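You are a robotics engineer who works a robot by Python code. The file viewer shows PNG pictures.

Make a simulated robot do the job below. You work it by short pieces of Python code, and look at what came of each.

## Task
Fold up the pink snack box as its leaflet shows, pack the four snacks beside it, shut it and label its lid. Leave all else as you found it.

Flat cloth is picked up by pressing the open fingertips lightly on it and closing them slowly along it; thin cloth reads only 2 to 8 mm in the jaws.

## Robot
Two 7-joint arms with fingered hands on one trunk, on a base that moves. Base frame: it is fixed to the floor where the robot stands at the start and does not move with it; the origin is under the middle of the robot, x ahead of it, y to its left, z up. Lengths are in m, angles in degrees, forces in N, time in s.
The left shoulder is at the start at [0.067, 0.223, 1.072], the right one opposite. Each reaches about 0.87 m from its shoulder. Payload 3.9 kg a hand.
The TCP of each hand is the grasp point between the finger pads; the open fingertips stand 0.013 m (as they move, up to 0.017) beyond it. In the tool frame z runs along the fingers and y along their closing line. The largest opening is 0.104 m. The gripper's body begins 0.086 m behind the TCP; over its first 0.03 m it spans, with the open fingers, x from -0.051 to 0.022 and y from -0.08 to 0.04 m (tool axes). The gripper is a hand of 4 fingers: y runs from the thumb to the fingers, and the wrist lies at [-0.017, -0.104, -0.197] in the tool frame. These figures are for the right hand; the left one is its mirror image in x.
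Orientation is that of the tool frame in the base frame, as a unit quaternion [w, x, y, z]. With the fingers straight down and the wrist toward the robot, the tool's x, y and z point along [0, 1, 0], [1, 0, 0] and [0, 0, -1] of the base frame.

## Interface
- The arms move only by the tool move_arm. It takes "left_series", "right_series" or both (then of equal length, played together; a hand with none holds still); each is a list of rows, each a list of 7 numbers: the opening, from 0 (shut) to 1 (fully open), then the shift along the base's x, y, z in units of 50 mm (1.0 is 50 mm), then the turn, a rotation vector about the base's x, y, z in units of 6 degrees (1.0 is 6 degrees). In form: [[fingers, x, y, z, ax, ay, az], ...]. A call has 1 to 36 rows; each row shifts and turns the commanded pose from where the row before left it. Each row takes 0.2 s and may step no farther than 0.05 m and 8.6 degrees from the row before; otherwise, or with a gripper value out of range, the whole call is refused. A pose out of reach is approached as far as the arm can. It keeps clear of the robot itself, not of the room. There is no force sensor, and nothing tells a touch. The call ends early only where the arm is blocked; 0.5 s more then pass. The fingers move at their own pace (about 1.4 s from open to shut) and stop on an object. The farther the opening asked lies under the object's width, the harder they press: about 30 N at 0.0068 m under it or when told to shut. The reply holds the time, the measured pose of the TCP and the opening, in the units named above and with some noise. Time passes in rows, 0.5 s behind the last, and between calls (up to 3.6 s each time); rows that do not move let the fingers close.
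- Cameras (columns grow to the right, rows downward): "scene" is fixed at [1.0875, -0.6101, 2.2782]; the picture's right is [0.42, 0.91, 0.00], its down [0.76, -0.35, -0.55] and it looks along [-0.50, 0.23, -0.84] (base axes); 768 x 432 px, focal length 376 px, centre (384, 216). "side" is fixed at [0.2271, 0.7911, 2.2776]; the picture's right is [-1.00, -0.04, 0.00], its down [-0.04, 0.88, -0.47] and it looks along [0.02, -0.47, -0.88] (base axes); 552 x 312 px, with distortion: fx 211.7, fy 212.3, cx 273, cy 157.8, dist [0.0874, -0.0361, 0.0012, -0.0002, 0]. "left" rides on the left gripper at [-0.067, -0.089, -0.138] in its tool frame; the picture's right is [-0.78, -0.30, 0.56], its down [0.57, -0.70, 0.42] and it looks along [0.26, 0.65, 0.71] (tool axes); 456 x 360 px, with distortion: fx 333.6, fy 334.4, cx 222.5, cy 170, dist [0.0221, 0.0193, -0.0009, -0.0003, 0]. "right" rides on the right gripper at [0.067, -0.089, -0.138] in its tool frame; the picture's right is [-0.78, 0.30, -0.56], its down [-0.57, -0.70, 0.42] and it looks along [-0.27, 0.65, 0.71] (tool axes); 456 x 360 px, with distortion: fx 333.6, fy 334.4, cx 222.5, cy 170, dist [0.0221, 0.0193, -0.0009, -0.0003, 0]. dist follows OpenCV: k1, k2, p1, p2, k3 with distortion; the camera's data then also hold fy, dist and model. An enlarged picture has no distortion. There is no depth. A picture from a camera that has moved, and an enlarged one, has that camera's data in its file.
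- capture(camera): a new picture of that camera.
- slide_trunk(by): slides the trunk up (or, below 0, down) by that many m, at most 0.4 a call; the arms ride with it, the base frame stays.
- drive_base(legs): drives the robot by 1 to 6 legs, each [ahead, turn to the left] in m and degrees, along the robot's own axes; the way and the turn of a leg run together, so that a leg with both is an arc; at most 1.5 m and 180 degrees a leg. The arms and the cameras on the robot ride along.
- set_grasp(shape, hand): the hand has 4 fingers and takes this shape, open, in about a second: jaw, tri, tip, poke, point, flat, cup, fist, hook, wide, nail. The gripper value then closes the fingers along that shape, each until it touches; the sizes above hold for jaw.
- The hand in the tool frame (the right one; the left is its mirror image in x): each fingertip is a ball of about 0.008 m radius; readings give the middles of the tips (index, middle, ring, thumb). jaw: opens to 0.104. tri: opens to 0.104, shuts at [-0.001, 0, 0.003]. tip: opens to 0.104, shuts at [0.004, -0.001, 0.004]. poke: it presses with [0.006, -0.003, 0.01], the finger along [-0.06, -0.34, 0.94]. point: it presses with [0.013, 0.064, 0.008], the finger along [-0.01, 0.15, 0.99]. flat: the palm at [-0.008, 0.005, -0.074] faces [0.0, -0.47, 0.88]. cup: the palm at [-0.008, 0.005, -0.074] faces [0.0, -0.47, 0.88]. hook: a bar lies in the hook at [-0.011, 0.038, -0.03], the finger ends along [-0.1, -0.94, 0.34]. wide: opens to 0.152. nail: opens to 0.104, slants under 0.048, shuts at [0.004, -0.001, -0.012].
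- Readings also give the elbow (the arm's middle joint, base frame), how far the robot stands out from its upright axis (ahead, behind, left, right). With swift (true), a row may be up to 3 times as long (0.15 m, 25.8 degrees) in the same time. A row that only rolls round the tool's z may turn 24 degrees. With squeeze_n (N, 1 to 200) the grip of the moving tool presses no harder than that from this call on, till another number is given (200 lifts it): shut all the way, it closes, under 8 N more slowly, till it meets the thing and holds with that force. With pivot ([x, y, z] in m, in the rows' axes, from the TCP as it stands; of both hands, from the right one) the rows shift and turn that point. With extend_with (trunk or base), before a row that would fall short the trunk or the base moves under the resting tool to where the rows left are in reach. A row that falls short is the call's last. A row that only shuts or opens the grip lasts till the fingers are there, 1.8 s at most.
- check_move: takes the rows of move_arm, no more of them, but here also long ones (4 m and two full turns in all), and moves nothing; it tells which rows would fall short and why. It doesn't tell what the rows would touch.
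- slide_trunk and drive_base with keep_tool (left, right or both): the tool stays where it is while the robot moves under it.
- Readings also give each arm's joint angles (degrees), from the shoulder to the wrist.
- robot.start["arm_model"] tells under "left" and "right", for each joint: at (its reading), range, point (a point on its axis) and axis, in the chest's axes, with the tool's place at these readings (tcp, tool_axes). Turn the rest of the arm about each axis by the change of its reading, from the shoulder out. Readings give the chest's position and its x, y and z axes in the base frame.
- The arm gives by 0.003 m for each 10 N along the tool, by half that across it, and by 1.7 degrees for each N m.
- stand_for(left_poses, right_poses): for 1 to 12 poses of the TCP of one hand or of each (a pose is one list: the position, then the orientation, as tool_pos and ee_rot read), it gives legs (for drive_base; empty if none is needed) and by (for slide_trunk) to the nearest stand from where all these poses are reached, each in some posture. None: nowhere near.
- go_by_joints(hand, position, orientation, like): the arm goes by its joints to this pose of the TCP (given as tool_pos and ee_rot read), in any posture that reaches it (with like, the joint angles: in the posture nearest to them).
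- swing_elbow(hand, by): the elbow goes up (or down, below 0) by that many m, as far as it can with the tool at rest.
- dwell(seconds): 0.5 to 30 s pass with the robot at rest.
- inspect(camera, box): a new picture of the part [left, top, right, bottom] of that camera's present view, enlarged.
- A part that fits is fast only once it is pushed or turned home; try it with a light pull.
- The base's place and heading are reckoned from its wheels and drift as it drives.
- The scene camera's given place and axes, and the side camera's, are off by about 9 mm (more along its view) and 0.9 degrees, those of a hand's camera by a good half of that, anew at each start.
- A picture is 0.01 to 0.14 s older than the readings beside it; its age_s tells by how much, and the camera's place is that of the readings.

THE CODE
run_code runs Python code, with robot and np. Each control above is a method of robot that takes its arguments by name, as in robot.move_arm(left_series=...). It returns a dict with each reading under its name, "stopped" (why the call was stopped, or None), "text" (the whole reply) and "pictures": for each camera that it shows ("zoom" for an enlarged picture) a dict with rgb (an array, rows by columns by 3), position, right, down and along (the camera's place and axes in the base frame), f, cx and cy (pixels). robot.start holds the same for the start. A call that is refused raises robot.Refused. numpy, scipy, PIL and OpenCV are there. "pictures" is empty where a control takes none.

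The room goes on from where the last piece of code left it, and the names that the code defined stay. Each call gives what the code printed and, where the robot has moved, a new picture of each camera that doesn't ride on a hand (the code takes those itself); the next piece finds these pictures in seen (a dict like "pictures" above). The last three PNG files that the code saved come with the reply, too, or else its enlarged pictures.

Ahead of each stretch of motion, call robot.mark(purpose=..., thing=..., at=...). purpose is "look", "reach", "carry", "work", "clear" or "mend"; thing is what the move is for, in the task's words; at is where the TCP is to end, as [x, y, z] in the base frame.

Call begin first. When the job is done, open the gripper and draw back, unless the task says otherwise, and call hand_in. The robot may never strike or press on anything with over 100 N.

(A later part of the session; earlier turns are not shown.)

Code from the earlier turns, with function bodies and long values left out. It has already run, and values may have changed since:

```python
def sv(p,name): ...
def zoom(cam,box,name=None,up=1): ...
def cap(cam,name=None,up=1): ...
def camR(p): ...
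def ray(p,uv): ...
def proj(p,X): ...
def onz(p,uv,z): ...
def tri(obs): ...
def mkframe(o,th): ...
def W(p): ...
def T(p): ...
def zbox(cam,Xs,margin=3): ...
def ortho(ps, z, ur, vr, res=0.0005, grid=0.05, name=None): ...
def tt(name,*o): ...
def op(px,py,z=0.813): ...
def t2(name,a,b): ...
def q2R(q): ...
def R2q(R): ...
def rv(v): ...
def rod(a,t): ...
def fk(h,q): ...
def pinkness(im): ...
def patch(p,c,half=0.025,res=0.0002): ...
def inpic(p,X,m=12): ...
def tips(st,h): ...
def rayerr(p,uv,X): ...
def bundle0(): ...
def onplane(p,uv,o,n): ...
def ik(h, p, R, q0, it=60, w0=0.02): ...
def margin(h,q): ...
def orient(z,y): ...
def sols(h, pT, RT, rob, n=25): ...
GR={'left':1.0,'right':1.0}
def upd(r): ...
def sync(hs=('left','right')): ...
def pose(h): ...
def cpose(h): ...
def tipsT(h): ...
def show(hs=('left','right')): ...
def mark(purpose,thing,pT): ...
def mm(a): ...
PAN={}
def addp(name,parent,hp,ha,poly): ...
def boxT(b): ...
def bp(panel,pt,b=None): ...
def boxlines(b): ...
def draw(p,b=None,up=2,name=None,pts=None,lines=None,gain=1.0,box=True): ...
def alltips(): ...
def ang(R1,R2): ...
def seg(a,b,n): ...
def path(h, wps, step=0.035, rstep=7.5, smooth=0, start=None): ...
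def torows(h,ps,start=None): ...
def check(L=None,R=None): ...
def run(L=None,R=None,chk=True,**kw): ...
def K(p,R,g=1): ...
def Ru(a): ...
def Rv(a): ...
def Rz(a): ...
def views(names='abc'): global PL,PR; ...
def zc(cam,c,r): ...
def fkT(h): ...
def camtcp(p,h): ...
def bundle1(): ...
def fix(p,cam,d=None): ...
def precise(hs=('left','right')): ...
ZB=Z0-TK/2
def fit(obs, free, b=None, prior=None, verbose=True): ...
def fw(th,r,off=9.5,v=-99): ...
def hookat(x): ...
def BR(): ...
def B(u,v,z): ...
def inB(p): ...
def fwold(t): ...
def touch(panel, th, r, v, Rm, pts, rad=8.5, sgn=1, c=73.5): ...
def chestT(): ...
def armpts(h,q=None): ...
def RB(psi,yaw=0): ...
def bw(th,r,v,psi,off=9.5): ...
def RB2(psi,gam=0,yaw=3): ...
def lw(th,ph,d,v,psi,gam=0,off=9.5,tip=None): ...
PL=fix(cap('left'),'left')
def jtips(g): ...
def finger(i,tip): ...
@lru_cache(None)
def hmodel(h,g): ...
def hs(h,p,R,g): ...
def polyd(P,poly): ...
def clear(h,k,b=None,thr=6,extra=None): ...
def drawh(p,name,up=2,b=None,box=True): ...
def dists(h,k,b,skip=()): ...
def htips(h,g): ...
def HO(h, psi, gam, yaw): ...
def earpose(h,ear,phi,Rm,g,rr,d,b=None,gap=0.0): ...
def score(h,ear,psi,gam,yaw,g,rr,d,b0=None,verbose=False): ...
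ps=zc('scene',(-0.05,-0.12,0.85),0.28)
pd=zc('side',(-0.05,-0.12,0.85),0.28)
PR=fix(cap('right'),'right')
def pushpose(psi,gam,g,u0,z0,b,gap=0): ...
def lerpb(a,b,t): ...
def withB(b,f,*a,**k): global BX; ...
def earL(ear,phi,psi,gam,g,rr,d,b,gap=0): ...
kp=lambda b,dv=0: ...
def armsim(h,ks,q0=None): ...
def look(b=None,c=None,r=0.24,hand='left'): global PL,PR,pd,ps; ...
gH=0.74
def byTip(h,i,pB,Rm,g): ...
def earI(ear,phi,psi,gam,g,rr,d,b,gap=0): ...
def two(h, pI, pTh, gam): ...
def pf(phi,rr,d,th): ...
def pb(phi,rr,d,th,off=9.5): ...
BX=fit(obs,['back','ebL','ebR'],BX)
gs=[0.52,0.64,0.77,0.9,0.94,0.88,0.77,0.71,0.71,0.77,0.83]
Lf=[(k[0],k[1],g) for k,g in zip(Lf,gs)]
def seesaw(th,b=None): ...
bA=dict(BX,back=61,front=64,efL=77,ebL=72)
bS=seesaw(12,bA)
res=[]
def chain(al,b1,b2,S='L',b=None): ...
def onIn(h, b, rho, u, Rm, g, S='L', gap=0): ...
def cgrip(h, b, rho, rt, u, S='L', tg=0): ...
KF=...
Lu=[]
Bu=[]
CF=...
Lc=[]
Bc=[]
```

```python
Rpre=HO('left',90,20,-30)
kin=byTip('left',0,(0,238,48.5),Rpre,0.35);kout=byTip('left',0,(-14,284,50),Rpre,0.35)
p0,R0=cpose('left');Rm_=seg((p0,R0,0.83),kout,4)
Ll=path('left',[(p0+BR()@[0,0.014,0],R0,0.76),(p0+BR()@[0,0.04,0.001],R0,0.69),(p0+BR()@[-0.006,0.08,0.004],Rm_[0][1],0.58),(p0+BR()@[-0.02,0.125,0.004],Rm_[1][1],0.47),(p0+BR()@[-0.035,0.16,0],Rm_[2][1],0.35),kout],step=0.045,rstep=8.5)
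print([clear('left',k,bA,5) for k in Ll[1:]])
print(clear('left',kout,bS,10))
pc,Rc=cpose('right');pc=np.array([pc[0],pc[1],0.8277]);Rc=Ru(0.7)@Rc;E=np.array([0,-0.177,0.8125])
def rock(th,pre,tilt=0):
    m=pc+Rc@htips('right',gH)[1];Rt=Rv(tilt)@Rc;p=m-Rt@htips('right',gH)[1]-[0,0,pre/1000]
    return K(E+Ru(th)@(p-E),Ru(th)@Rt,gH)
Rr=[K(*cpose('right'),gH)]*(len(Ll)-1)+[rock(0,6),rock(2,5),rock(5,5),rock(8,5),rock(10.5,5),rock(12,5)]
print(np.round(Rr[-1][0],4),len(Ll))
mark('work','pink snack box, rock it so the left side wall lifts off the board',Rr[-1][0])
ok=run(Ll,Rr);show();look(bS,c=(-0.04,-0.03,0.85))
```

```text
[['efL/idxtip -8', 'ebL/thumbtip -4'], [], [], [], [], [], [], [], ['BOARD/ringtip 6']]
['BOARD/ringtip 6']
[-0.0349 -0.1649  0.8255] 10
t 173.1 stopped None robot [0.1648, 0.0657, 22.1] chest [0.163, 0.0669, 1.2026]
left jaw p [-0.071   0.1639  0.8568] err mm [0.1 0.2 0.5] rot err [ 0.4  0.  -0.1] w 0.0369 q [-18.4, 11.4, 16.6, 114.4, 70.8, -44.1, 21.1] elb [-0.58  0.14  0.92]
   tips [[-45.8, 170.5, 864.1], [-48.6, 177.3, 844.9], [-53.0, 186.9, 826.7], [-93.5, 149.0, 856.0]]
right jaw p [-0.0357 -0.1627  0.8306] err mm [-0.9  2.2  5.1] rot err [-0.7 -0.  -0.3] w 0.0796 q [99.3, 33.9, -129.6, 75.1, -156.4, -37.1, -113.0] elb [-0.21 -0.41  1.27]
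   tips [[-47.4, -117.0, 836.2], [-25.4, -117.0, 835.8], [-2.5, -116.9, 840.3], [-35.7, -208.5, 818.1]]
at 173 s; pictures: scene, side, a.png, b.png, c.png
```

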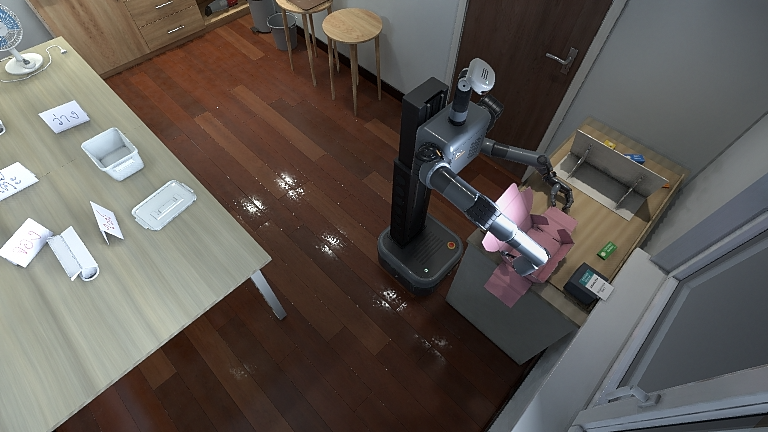

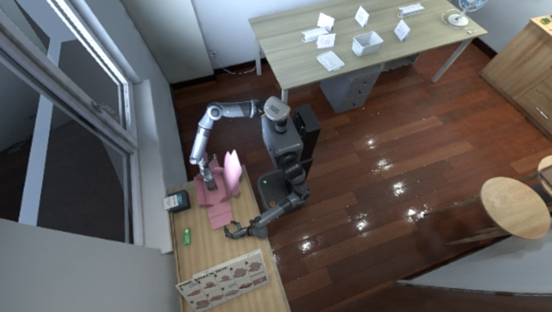

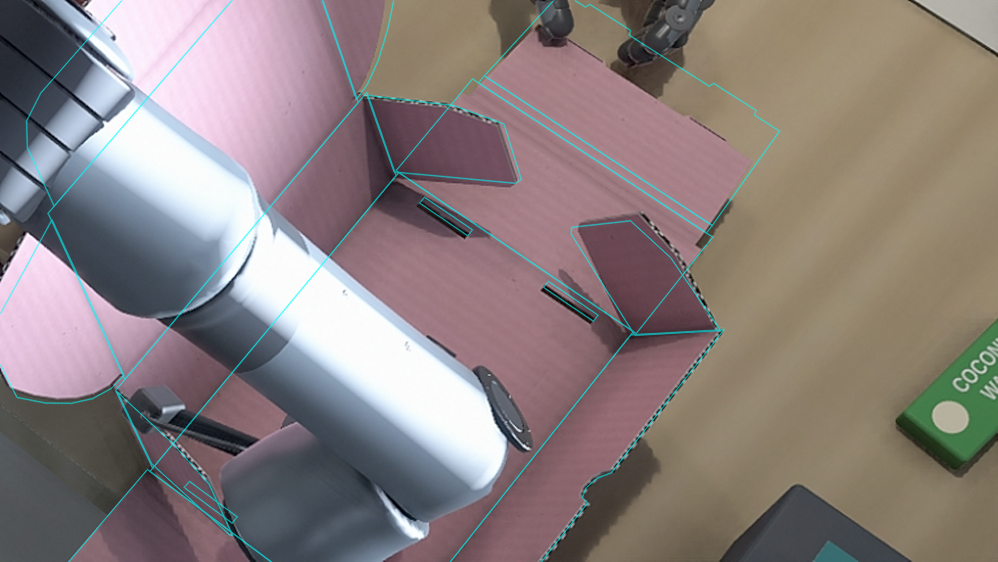

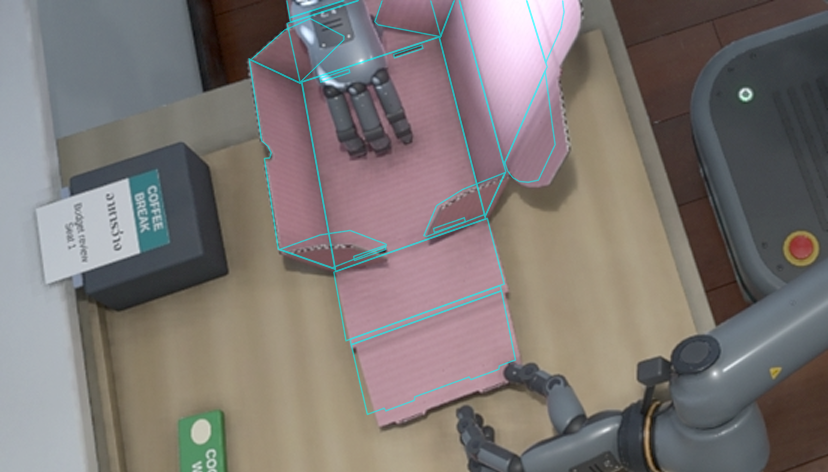

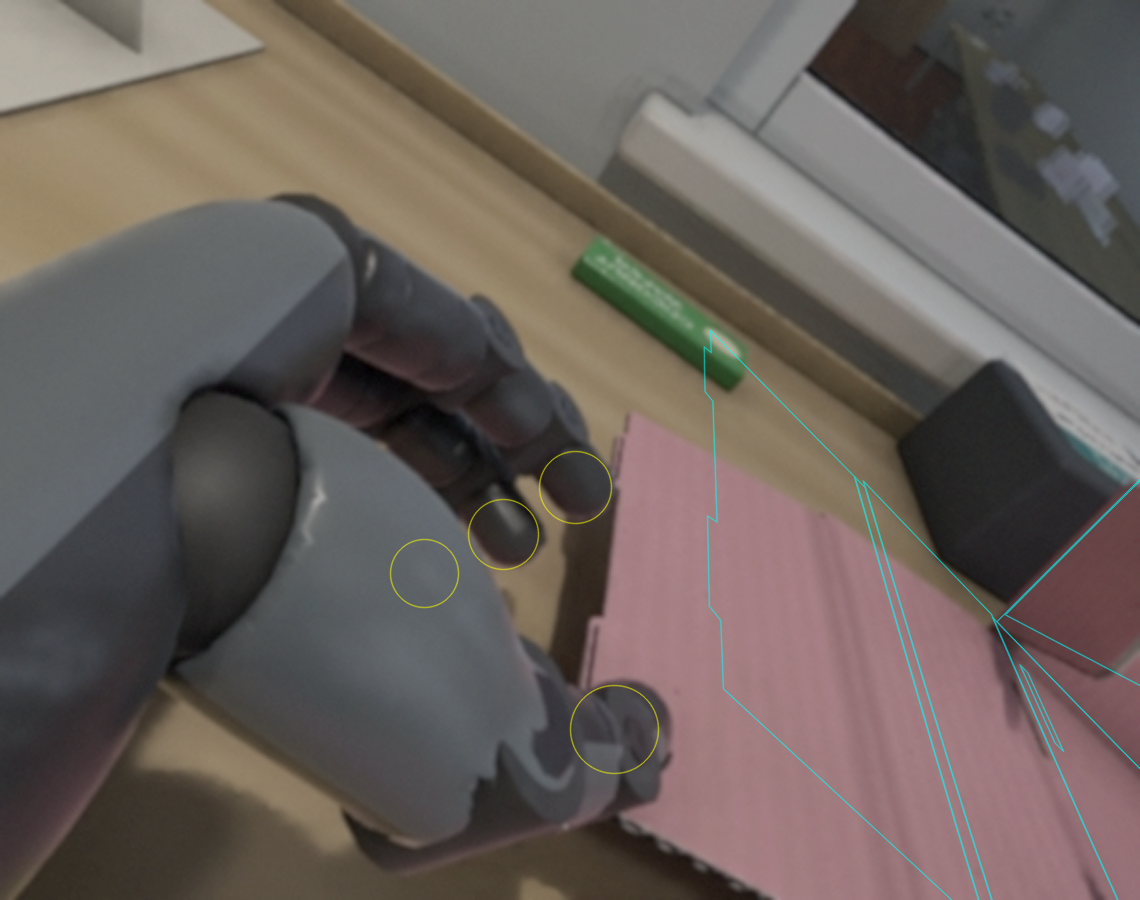

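```python
p0,R0=cpose('left');k1=K(p0+BR()@[-0.003,0.018,0],R0,0.35)
mark('mend','left side wall of the pink snack box, free it from the thumb',k1[0])
ok=run(L=seg((p0,R0,0.35),k1,2));show();look(bS,c=(-0.04,-0.03,0.85))
```

```text
t 174.0 stopped None robot [0.1648, 0.0657, 22.0] chest [0.1633, 0.067, 1.2026]
left jaw p [-0.0725  0.1821  0.8568] err mm [1.9 0.4 0.5] rot err [ 0.3 -0.1 -0.3] w 0.0345 q [-18.2, 13.1, 18.8, 113.1, 74.1, -45.3, 19.6] elb [-0.58  0.15  0.93]
   tips [[-47.2, 188.6, 864.1], [-50.0, 195.4, 844.9], [-54.4, 205.0, 826.7], [-93.7, 166.0, 855.9]]
right jaw p [-0.0356 -0.1648  0.8305] err mm [-0.7  0.1  5. ] rot err [-0.7 -0.  -0.3] w 0.0774 q [99.1, 33.9, -129.5, 75.0, -156.4, -37.2, -113.2] elb [-0.2  -0.42  1.27]
   tips [[-47.2, -119.1, 836.1], [-25.2, -119.1, 835.7], [-2.3, -119.0, 840.2], [-35.2, -211.9, 819.5]]
at 174 s; pictures: scene, side, a.png, b.png, c.png
```

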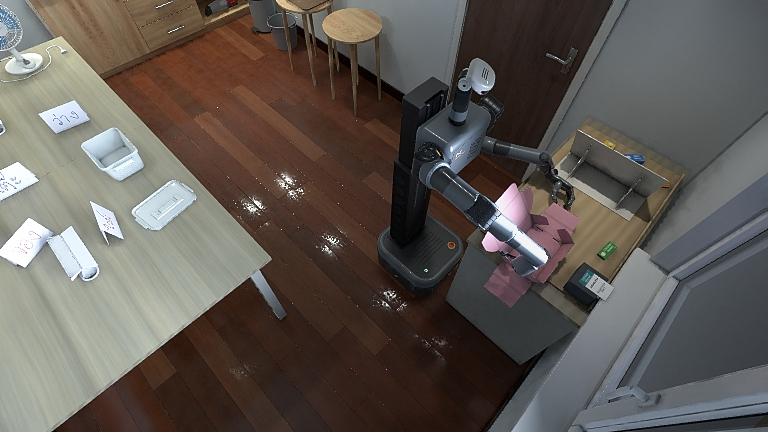

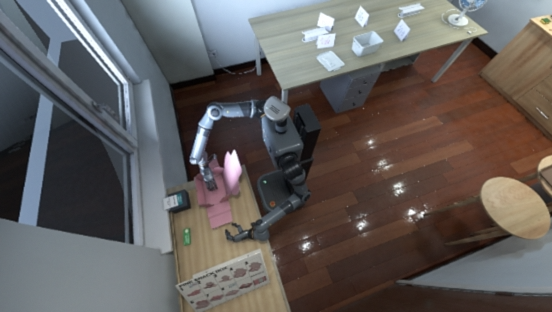

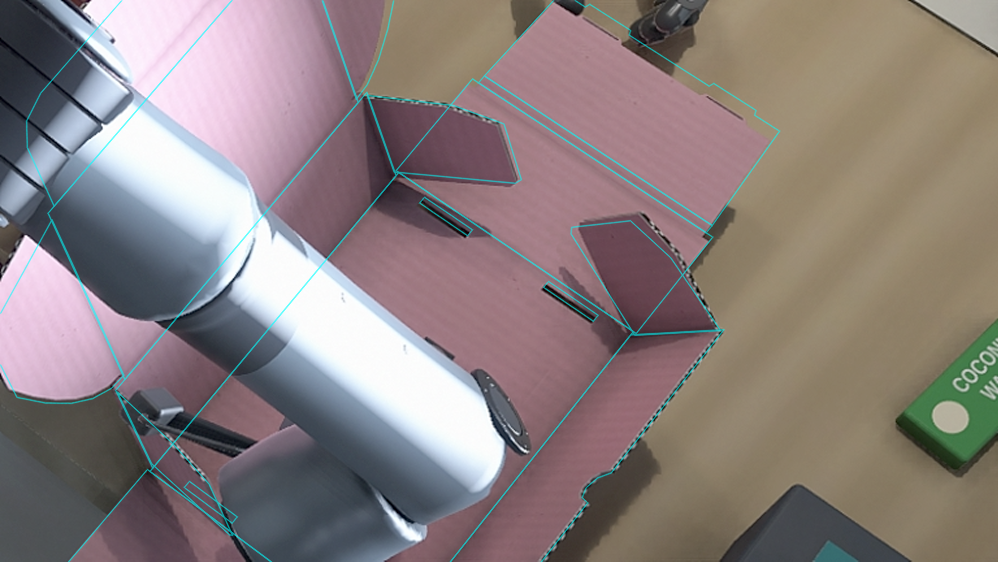

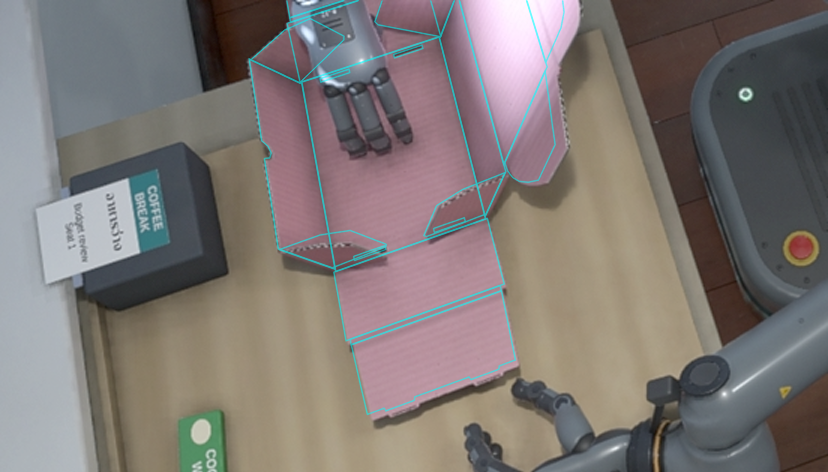

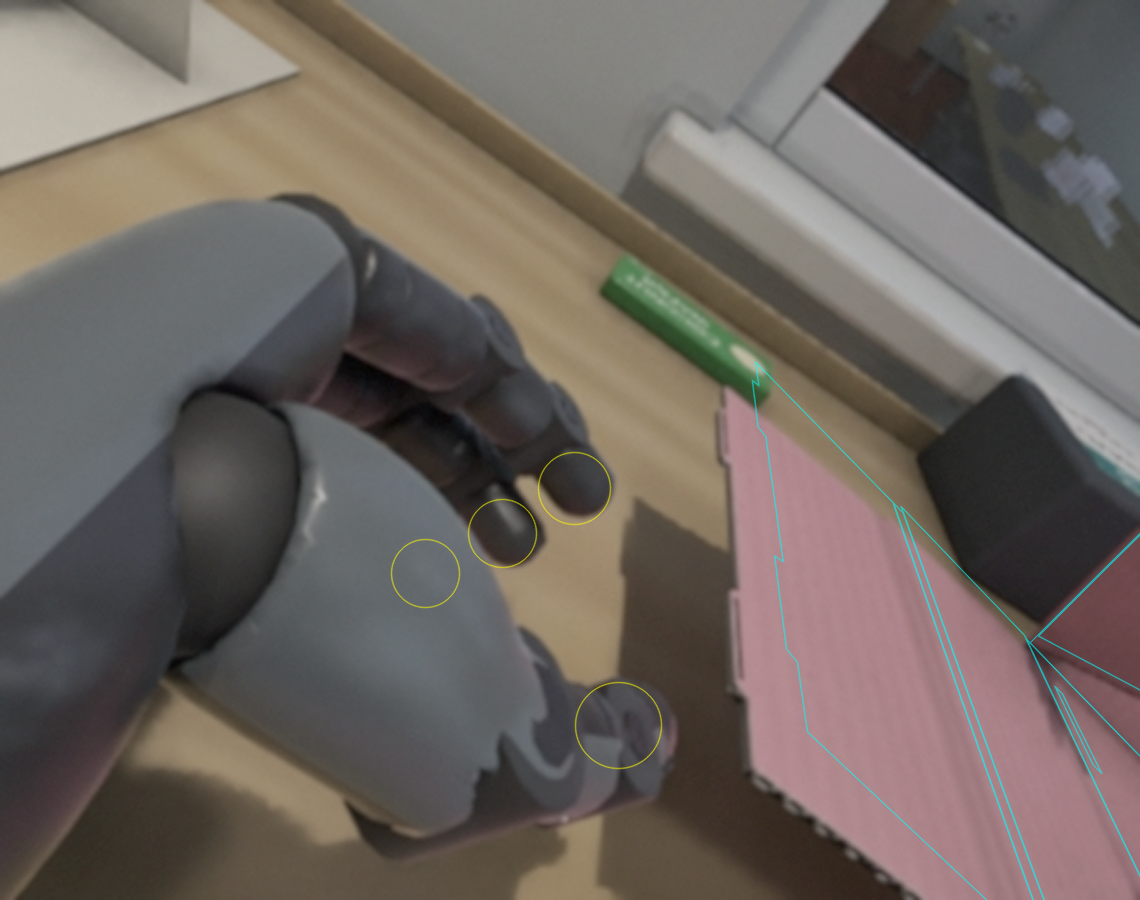

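```python
obs=[(PL,'inL',(68.2,266.3),(726,389),2.5),(PL,'inL',(-68.2,266.3),(752,772),2.5),(ps,'inL',(68.2,266.3),(770,139),1.3),(pd,'inL',(68.2,266.3),(373,419),1.5),(pd,'inL',(-68.2,266.3),(519,366),1.5),(PL,'sideL',(75.2,189.3),(872,517),2.5),
(ps,'efL',(129,182),(643,214),1.3),(ps,'ebL',(-129,182),(498,123),1.3),(ps,'back',(-146.7,113),(362,96),1.3),(ps,'front',(146.5,113),(719,331),1.3),(ps,'base',(-39,109,0.8),(444,218),1.3),(ps,'base',(39,109,0.8),(569,304),1.3)]
b=fit(obs,['sideL','topL','inL','efL','ebL','back','front','u','v'],bS,prior={'topL':4,'inL':4})
print(np.round(inB(bp('inL',[(0,266.3),(0,243),(0,195)],b)),1));bS2=b
for v in (250,245,240,236):
    for z in (47,48.5): print(v,z,clear('left',byTip('left',0,(0,v,z),Rpre,0.35),b,4))
```

```text
{'sideL': np.float64(-7.3), 'topL': np.float64(2.4), 'inL': np.float64(2.1), 'efL': np.float64(69.6), 'ebL': np.float64(73.3), 'back': np.float64(59.6), 'front': np.float64(63.8), 'u': np.float64(-27.7), 'v': np.float64(-114.5)} res mm [0.9 1.1 1.4 1.8 2.  2.7 0.7 0.5 2.7 1.9 0.9 1.5]
[[ -0.2 260.4  55.5]
 [ -0.2 237.4  51.8]
 [ -0.2 190.   44.1]]
250 47 ['inL/idx2 -5', 'BOARD/ringtip 3']
250 48.5 ['inL/thumb1 -7', 'BOARD/ringtip 5']
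245 47 ['inL/idx2 -7', 'BOARD/ringtip 3']
245 48.5 ['inL/idx2 -9', 'BOARD/ringtip 5']
240 47 ['inL/idx2 -8', 'BOARD/ringtip 3']
240 48.5 ['inL/idx2 -9', 'BOARD/ringtip 5']
236 47 ['inL/idx1 -9', 'BOARD/ringtip 3']
236 48.5 ['inL/idx2 -10', 'BOARD/ringtip 5']
at 174 s; pictures: none, as the robot has not moved
```

```python
ins=[((-12,287,47),88),((-8,274,47),90),((-5,268,47),97),((-3,260,47),100),((0,249,47.5),96),((0,238,48.5),90)]
Ll=[byTip('left',0,p,HO('left',psi,20,-30),0.35) for p,psi in ins]
for k in Ll: print(clear('left',k,bS2,2))
Rr=[K(*cpose('right'),gH)]*len(Ll)+[rock(9,5,1),rock(5.5,6,2.5),rock(2,7,4),rock(0,9,5),rock(0,10,5)]
Ll+=[byTip('left',0,(0,238,z),HO('left',psi,20,-29),0.35) for z,psi in ((49,88),(49.5,86),(50,85),(51,85),(52,85))]
mark('work','left side wall of the pink snack box, get under it',Ll[-1][0])
ok=run(Ll,Rr);show();look(chain(25,3,3,b=dict(bA,v=-0.1135)),c=(-0.04,-0.03,0.85))
```

```text
['BOARD/ringtip 3']
['inL/thumb2 2', 'BOARD/ringtip 3']
['inL/thumb2 -7', 'BOARD/ringtip 3']
['inL/thumb2 -10', 'BOARD/ringtip 4']
['inL/thumb1 -10', 'BOARD/ringtip 4']
['inL/idx2 -10', 'BOARD/ringtip 5']
t 176.7 stopped None robot [0.1648, 0.0657, 22.0] chest [0.1612, 0.0664, 1.2008]
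left jaw p [-0.0558  0.1187  0.8573] err mm [ 0.4 -0.8  1. ] rot err [0.  0.  0.3] w 0.0368 q [-19.0, 17.2, 6.8, 114.5, 71.7, -33.1, 20.2] elb [-0.59  0.16  0.94]
   tips [[-30.9, 124.0, 866.6], [-32.1, 131.6, 847.5], [-34.8, 141.9, 829.4], [-78.7, 104.5, 854.7]]
right jaw p [-0.0352 -0.1606  0.8272] err mm [-0.7  1.9  8.6] rot err [ 0.6 -0.7 -0.2] w 0.0775 q [105.4, 23.4, -136.9, 71.0, -159.4, -38.7, -98.6] elb [-0.21 -0.36  1.28]
   tips [[-47.1, -114.7, 825.1], [-25.2, -114.7, 824.1], [-2.1, -113.7, 825.7], [-34.6, -210.4, 822.8]]
at 177 s; pictures: scene, side, a.png, b.png, c.png
```

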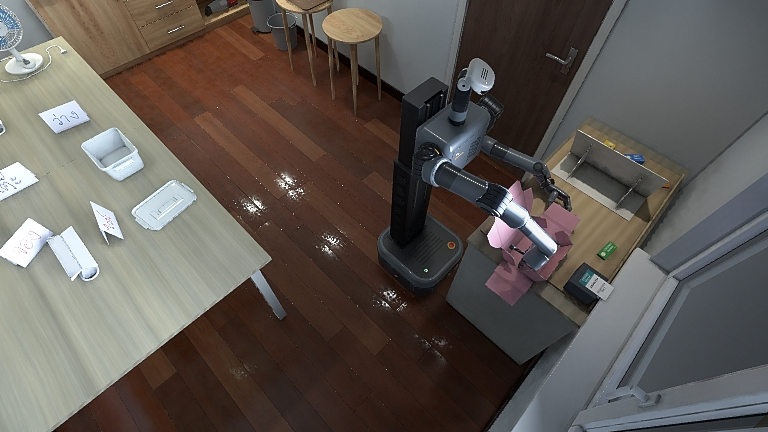

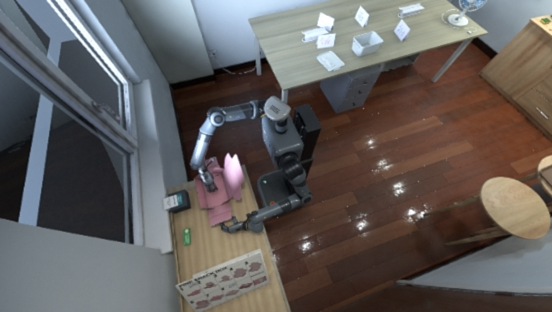

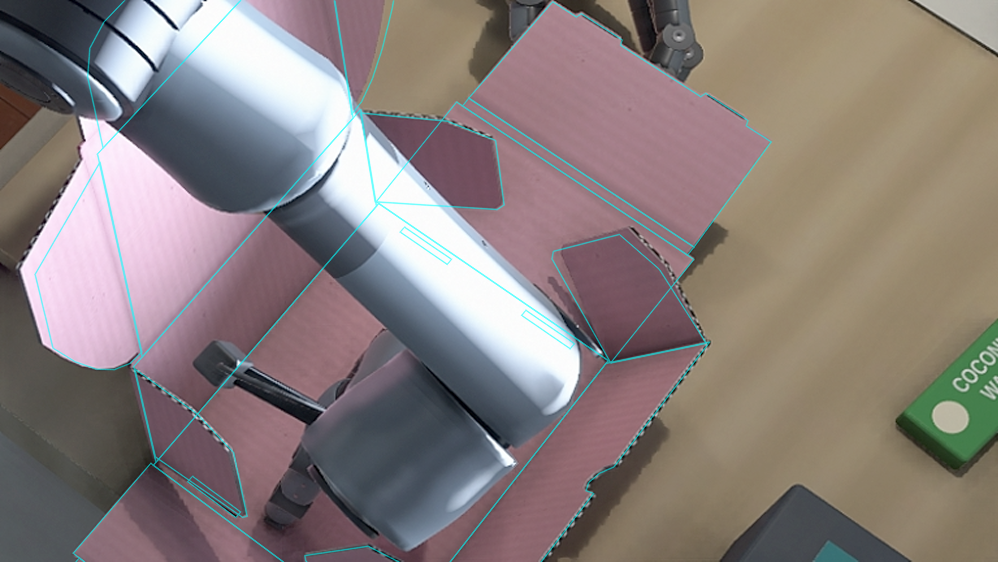

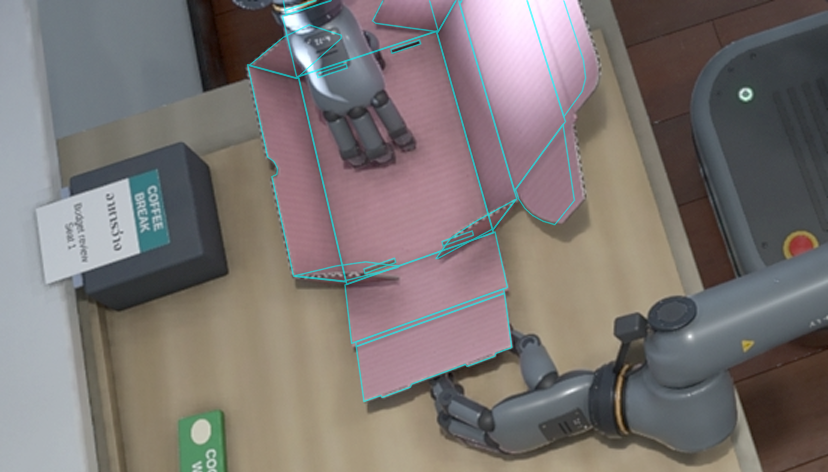

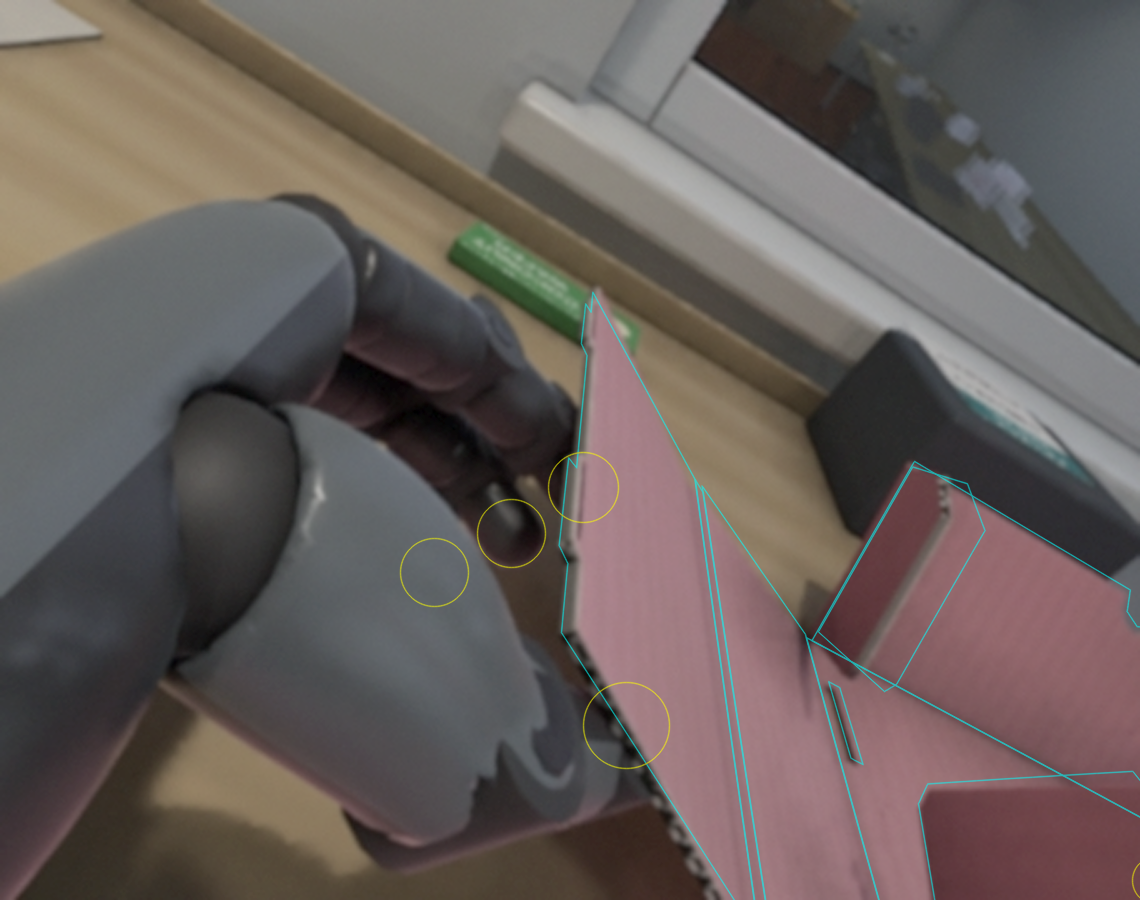

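```python
BX=dict(bA,v=-0.1135,efL=70,ebL=73,back=60);bA=dict(BX)
A=np.array(KF[1:]+[(79,29,26,42,0,26,0,.57)]);Lu=[]
gq=[.35,.35,.35,.35,.39,.39,.43,.43,.47,.47,.52,.57,.57]
for i,t in enumerate(np.linspace(0,len(A)-1,14)[1:]):
    al,b1,b2,rho,psi,gam,yw,g=[np.interp(t,np.arange(len(A)),A[:,j]) for j in range(8)]
    Lu.append(onIn('left',chain(al,b1,b2),rho,np.interp(i,[0,12],[-4,-25]),HO('left',psi,gam,yw),gq[i]))
k,gam=cgrip('left',chain(84,33,30),42,49,-15);Lu.append((k[0],k[1],0.57))
pr=K(*cpose('left'),.35)
for k in Lu: print(np.round(inB(k[0])),round(ang(pr[1],k[1]),1),end=' | ');pr=k
mark('work','left side wall of the pink snack box, raise it',Lu[-1][0])
ok=run(L=Lu);show();look(dict(chain(84,33,30),efL=86,ebL=86),c=(-0.04,-0.03,0.87),r=0.18)
```

```text
[-29. 222.  56.] 10.2 | [-30. 217.  64.] 7.2 | [-30. 210.  72.] 7.2 | [-30. 202.  78.] 7.6 | [-30. 194.  82.] 8.0 | [-29. 186.  87.] 7.7 | [-29. 179.  87.] 8.2 | [-27. 171.  89.] 7.7 | [-25. 163.  89.] 7.7 | [-23. 155.  89.] 7.7 | [-20. 147.  88.] 7.7 | [-18. 139.  85.] 7.5 | [-15. 125.  83.] 7.0 | [-15. 113.  80.] 5.5 | Traceback (most recent call last):
  File "code85", line 12, in <module>
    ok=run(L=Lu);show();look(dict(chain(84,33,30),efL=86,ebL=86),c=(-0.04,-0.03,0.87),r=0.18)
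  File "code16", line 41, in run
    r=upd(robot.move_arm(**a,**kw))
          ~~~~~~~~~~~~~~^^^^^^^^^^
Refused: row 1 steps farther than a row can; nothing moved
at 177 s; pictures: scene, side
```

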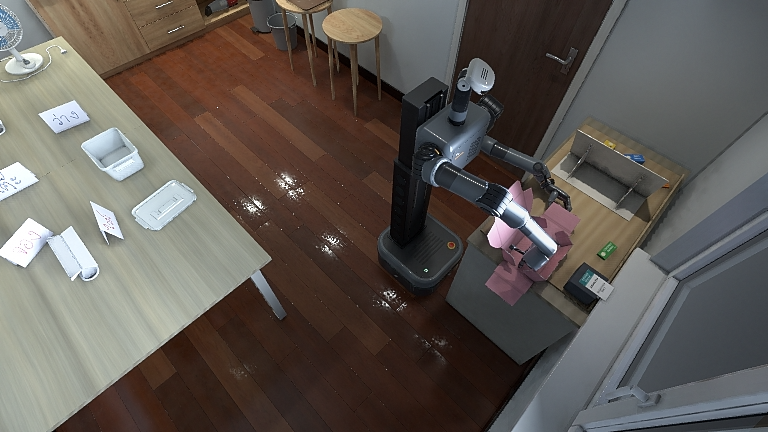

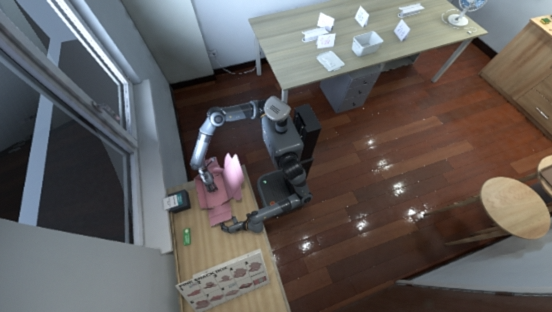

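```python
def dense(h,ks,rmax=8.4,pmax=0.045,start=None):
    cur=start or (*cpose(h),GR[h]);out=[]
    for k in ks:
        n=max(1,int(np.ceil(max(ang(cur[1],k[1])/rmax,np.linalg.norm(k[0]-cur[0])/pmax)-1e-9)))
        out+=[(s[0],s[1],k[2]) for s in seg(cur,k,n)];cur=k
    return out
mark('work','left side wall of the pink snack box, raise it',Lu[-1][0])
ok=run(L=dense('left',Lu));show();look(dict(chain(84,33,30),efL=86,ebL=86),c=(-0.04,-0.03,0.87),r=0.18)
```

```text
t 180.0 stopped None robot [0.1648, 0.0657, 22.0] chest [0.1609, 0.066, 1.2008]
left jaw p [-0.043  -0.0014  0.896 ] err mm [ 1.2 -0.3  2.2] rot err [-0.3 -0.5  0. ] w 0.0597 q [20.9, 19.8, 9.6, 72.3, 112.7, -97.2, -83.5] elb [-0.37  0.17  0.96]
   tips [[-52.8, -25.6, 926.8], [-32.2, -23.3, 926.2], [-10.1, -21.5, 927.5], [-42.5, 15.0, 861.8]]
right jaw p [-0.0334 -0.1608  0.8291] err mm [ 1.1  1.7 10.5] rot err [ 0.7 -0.8 -0.3] w 0.0765 q [105.3, 23.7, -136.8, 71.1, -159.4, -38.7, -99.0] elb [-0.2  -0.36  1.28]
   tips [[-45.3, -114.8, 827.1], [-23.2, -113.7, 825.2], [-0.2, -113.9, 827.7], [-32.4, -207.5, 824.4]]
at 180 s; pictures: scene, side, a.png, b.png, c.png
```

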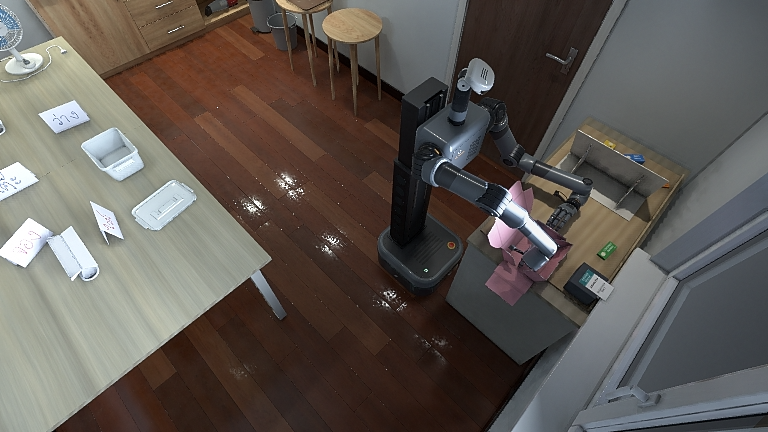

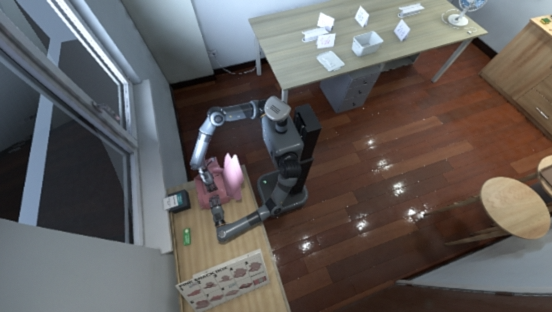

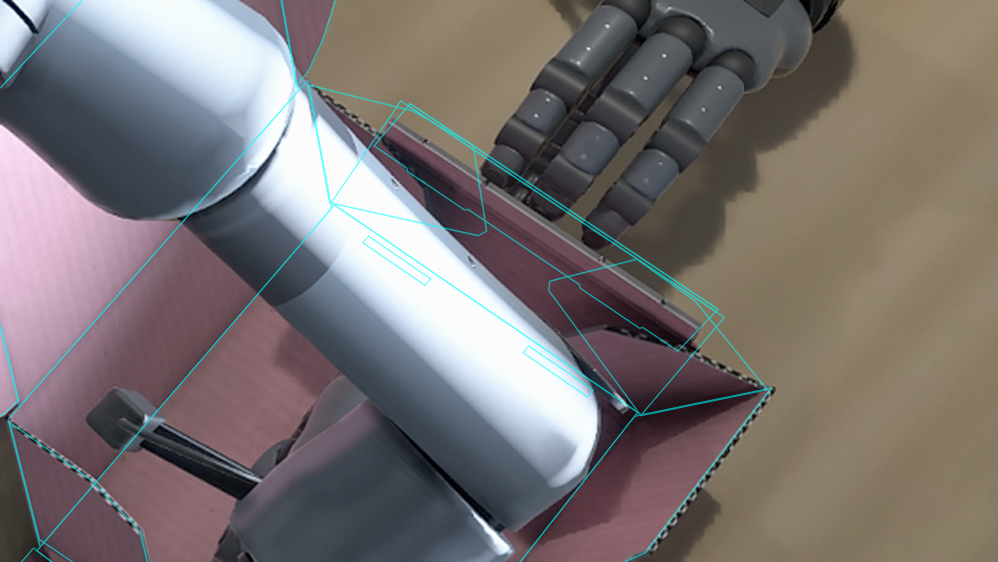

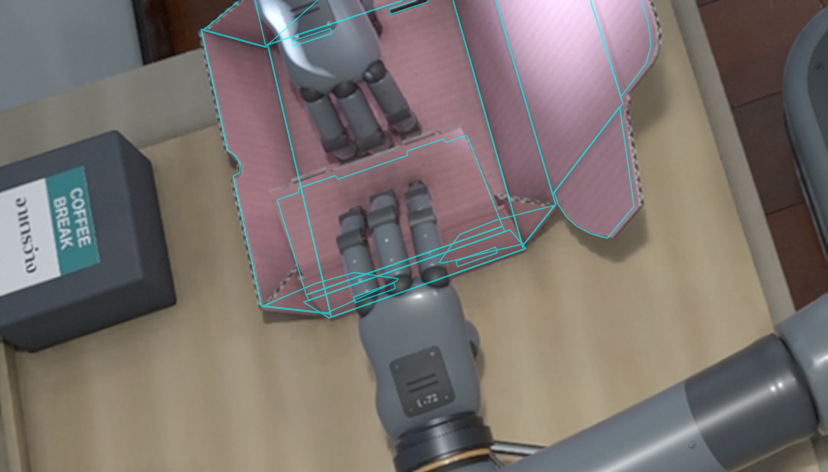

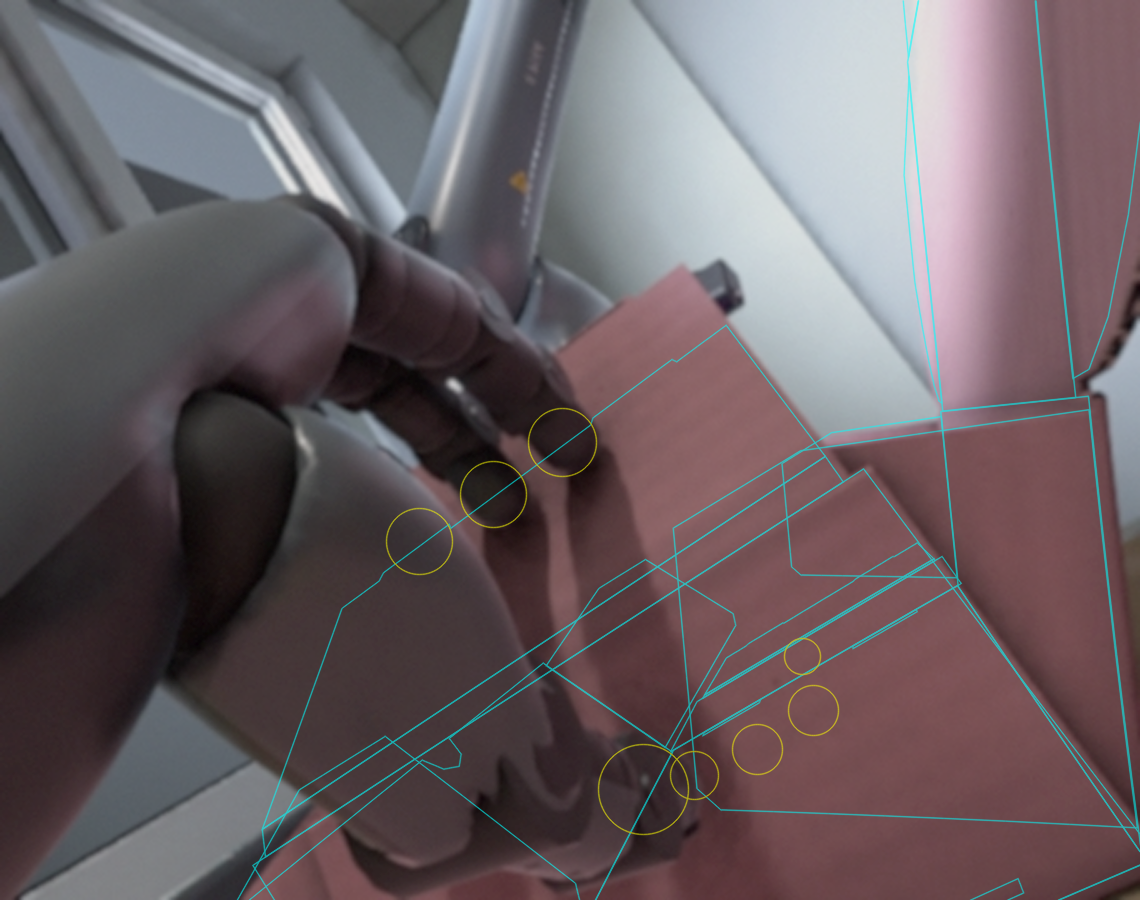

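```python
obs=[(PL,'inL',(-68.2,266.3),(683,265),2.5),(pd,'inL',(-68.2,266.3),(463,128),1.5),(pd,'inL',(68.2,266.3),(270,190),1.5),(PL,'sideL',(-75.2,189.3),(871,470),2.5),(ps,'inL',(68.2,266.3),(700,325),1.3),(ps,'efL',(129,182),(607,327),1.3),(ps,'front',(146.5,113),(773,390),1.3),(PL,'back',(-146.7,113),(1103,394),2.5),(pd,'back',(-146.7,113),(553,204),1.5)]
b=fit(obs,['sideL','topL','inL','efL','front','back'],dict(chain(95,15,15),efL=105,ebL=105),prior={'topL':8,'inL':8});b['ebL']=b['efL']
draw(PL,b,name='a.png',up=2.5,gain=1.5,pts=alltips());draw(PR,b,name='b.png',up=2.5,gain=1.5,pts=alltips());draw(ps,b,name='c.png',up=1.3,gain=1.5)
R_,t_=boxT(b)['inL'];print(np.round((tipsT('left')-t_)@R_*1000,1))
```

```text
{'sideL': np.float64(97.7), 'topL': np.float64(13.9), 'inL': np.float64(14.3), 'efL': np.float64(115.9), 'front': np.float64(63.0), 'back': np.float64(59.7)} res mm [0.3 1.6 1.6 1.8 0.5 0.  0.1 1.7 1.8]
[[-23.9 232.2  -8.1]
 [ -3.3 230.5  -9.4]
 [ 18.8 230.7 -11.3]
 [-13.1 155.8  -2.7]]
at 180 s; pictures: a.png, b.png, c.png
```

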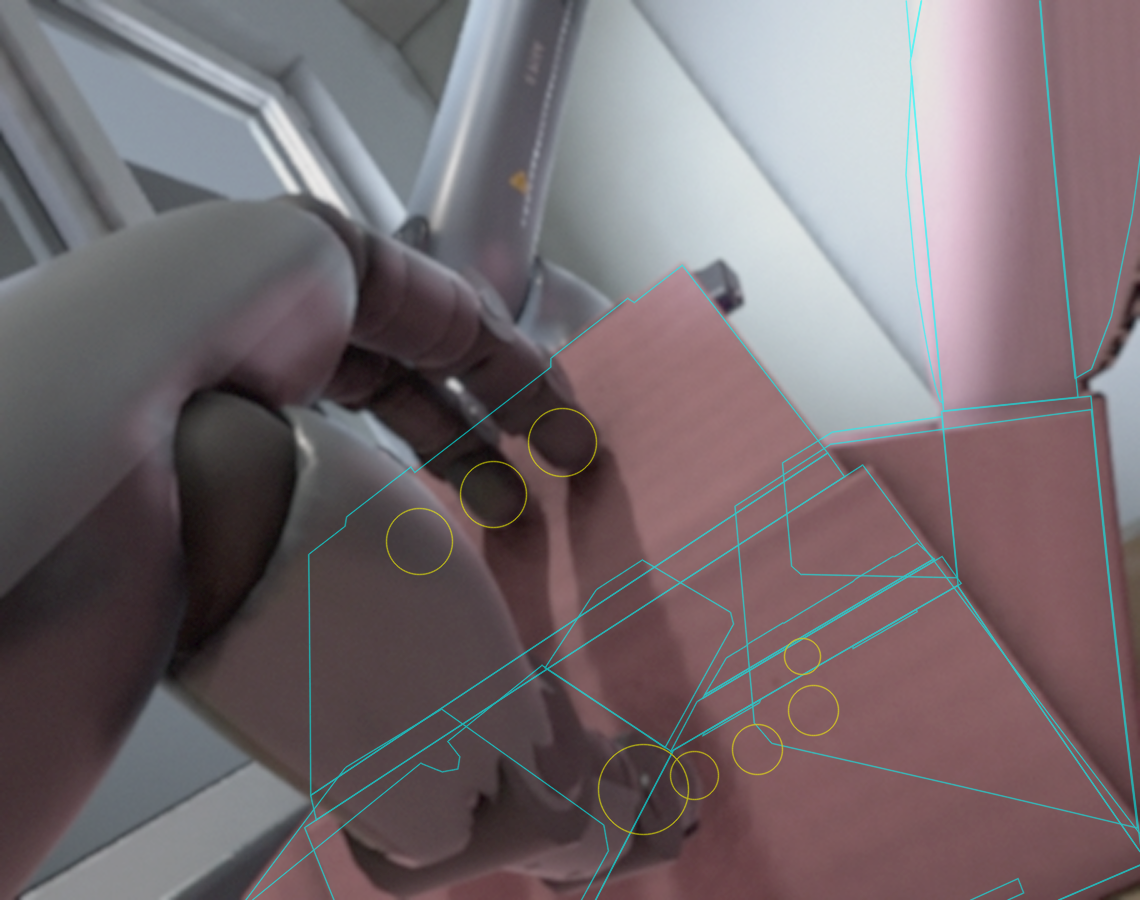

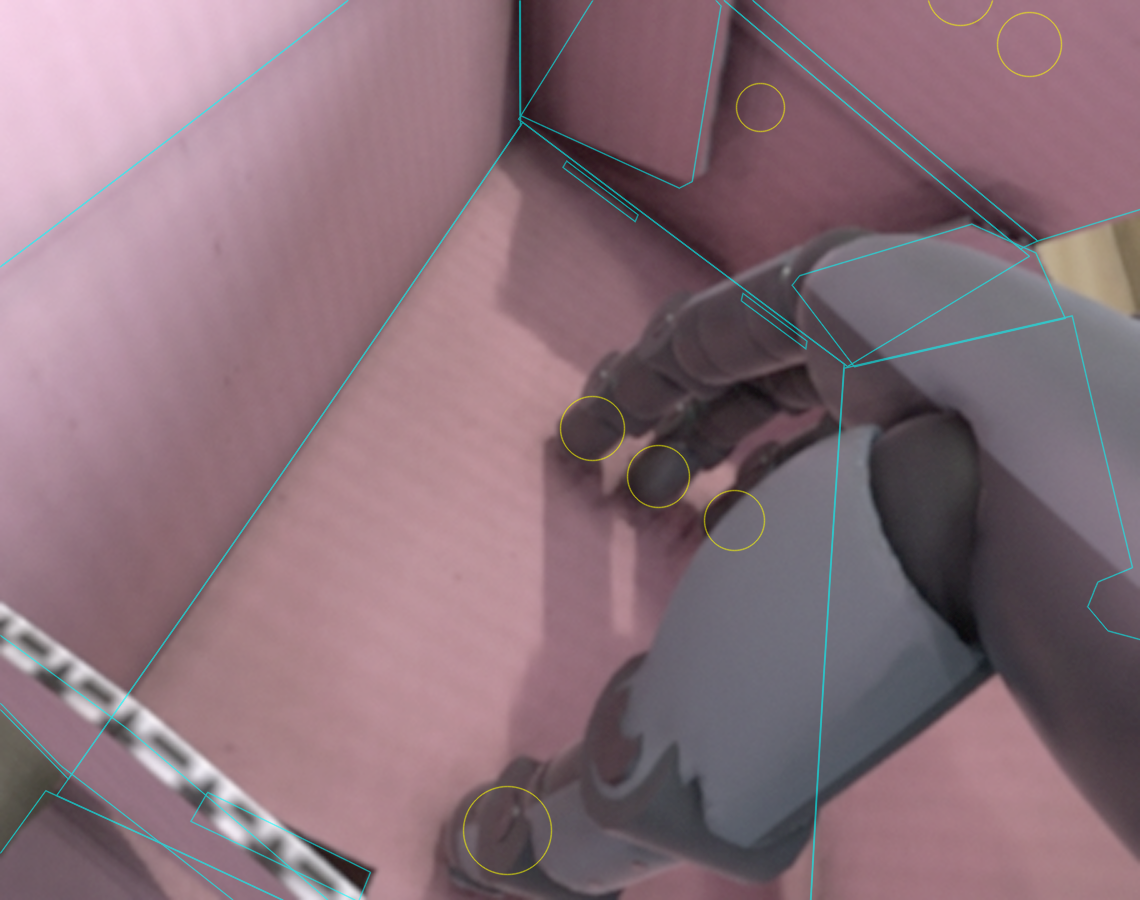

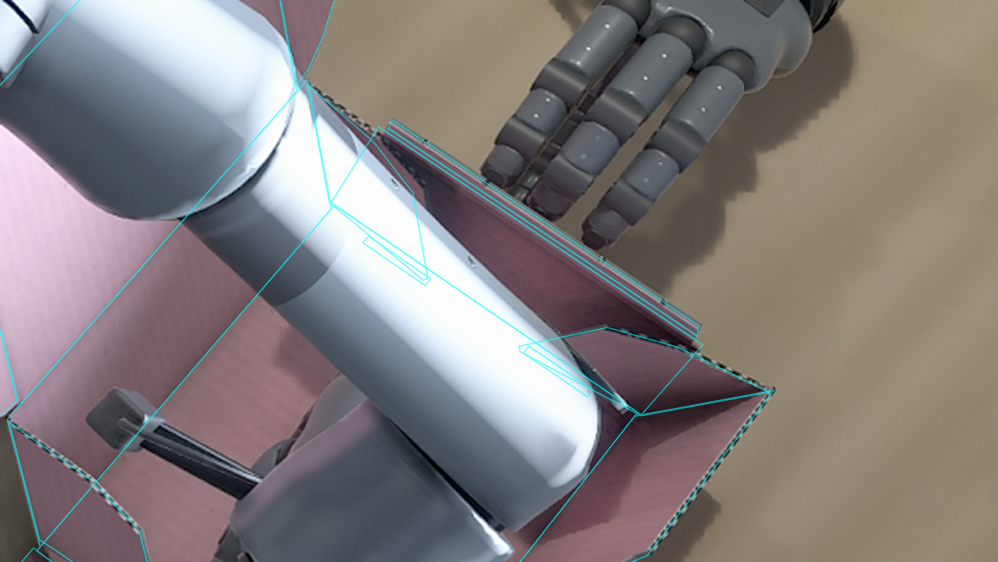

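```python
BX.update(front=63,back=59.7)
CF=[(96,21,21,36.5,49,6),(94,28,28,37,50,4),(92,35,35,37,50,2),(90,42,42,37,50,0),(90,48,48,37,49,0),(90,54,54,37,48,0)]
Lc=[]
for al,b1,b2,rho,rt,tg in CF:
    k,gam=cgrip('left',chain(al,b1,b2),rho,rt,-15,tg=tg);Lc.append(k);print(al+b1+b2,round(gam),round(k[2],3),np.round(inB(k[0])))
```

```text
138 34 0.541 [-15. 107.  82.]
150 39 0.524 [-15. 105.  80.]
162 44 0.497 [-15. 103.  77.]
174 49 0.458 [-15. 102.  73.]
186 55 0.435 [-15. 101.  69.]
198 62 0.404 [-15. 100.  64.]
at 180 s; pictures: none, as the robot has not moved
```

```python
Lc=[(k[0],k[1],g) for k,g in zip(Lc,[0.535,0.535,0.50,0.465,0.43,0.395])]
mark('work','left inner wall of the pink snack box, roll it over the ears',Lc[-1][0])
ok=run(L=dense('left',Lc));show();bq=dict(chain(90,54,54),efL=100,ebL=100,front=72,back=72);look(bq,c=(-0.04,-0.03,0.87),r=0.18)
draw(PR,bq,name='b.png',up=2.5,gain=1.5,pts=alltips())
```

```text
t 181.7 stopped None robot [0.1648, 0.0657, 22.0] chest [0.1617, 0.064, 1.2006]
left jaw p [-0.0447 -0.0147  0.8842] err mm [-0.7 -1.   6.5] rot err [-0.2 -0.5 -0.1] w 0.0336 q [19.9, 26.2, -3.3, 92.2, 92.0, -88.3, -68.3] elb [-0.38  0.19  0.97]
   tips [[-53.3, -37.7, 893.6], [-33.4, -38.0, 895.3], [-12.5, -39.7, 897.1], [-45.6, -4.6, 878.6]]
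right jaw p [-0.0335 -0.161   0.829 ] err mm [ 1.   1.5 10.4] rot err [ 0.6 -0.8 -0.4] w 0.0759 q [105.3, 23.6, -136.8, 71.0, -159.4, -38.7, -98.9] elb [-0.2  -0.36  1.28]
   tips [[-45.3, -115.0, 827.0], [-23.1, -113.9, 825.1], [-0.2, -114.2, 827.6], [-32.6, -207.7, 824.3]]
at 182 s; pictures: scene, side, a.png, c.png, b.png
```

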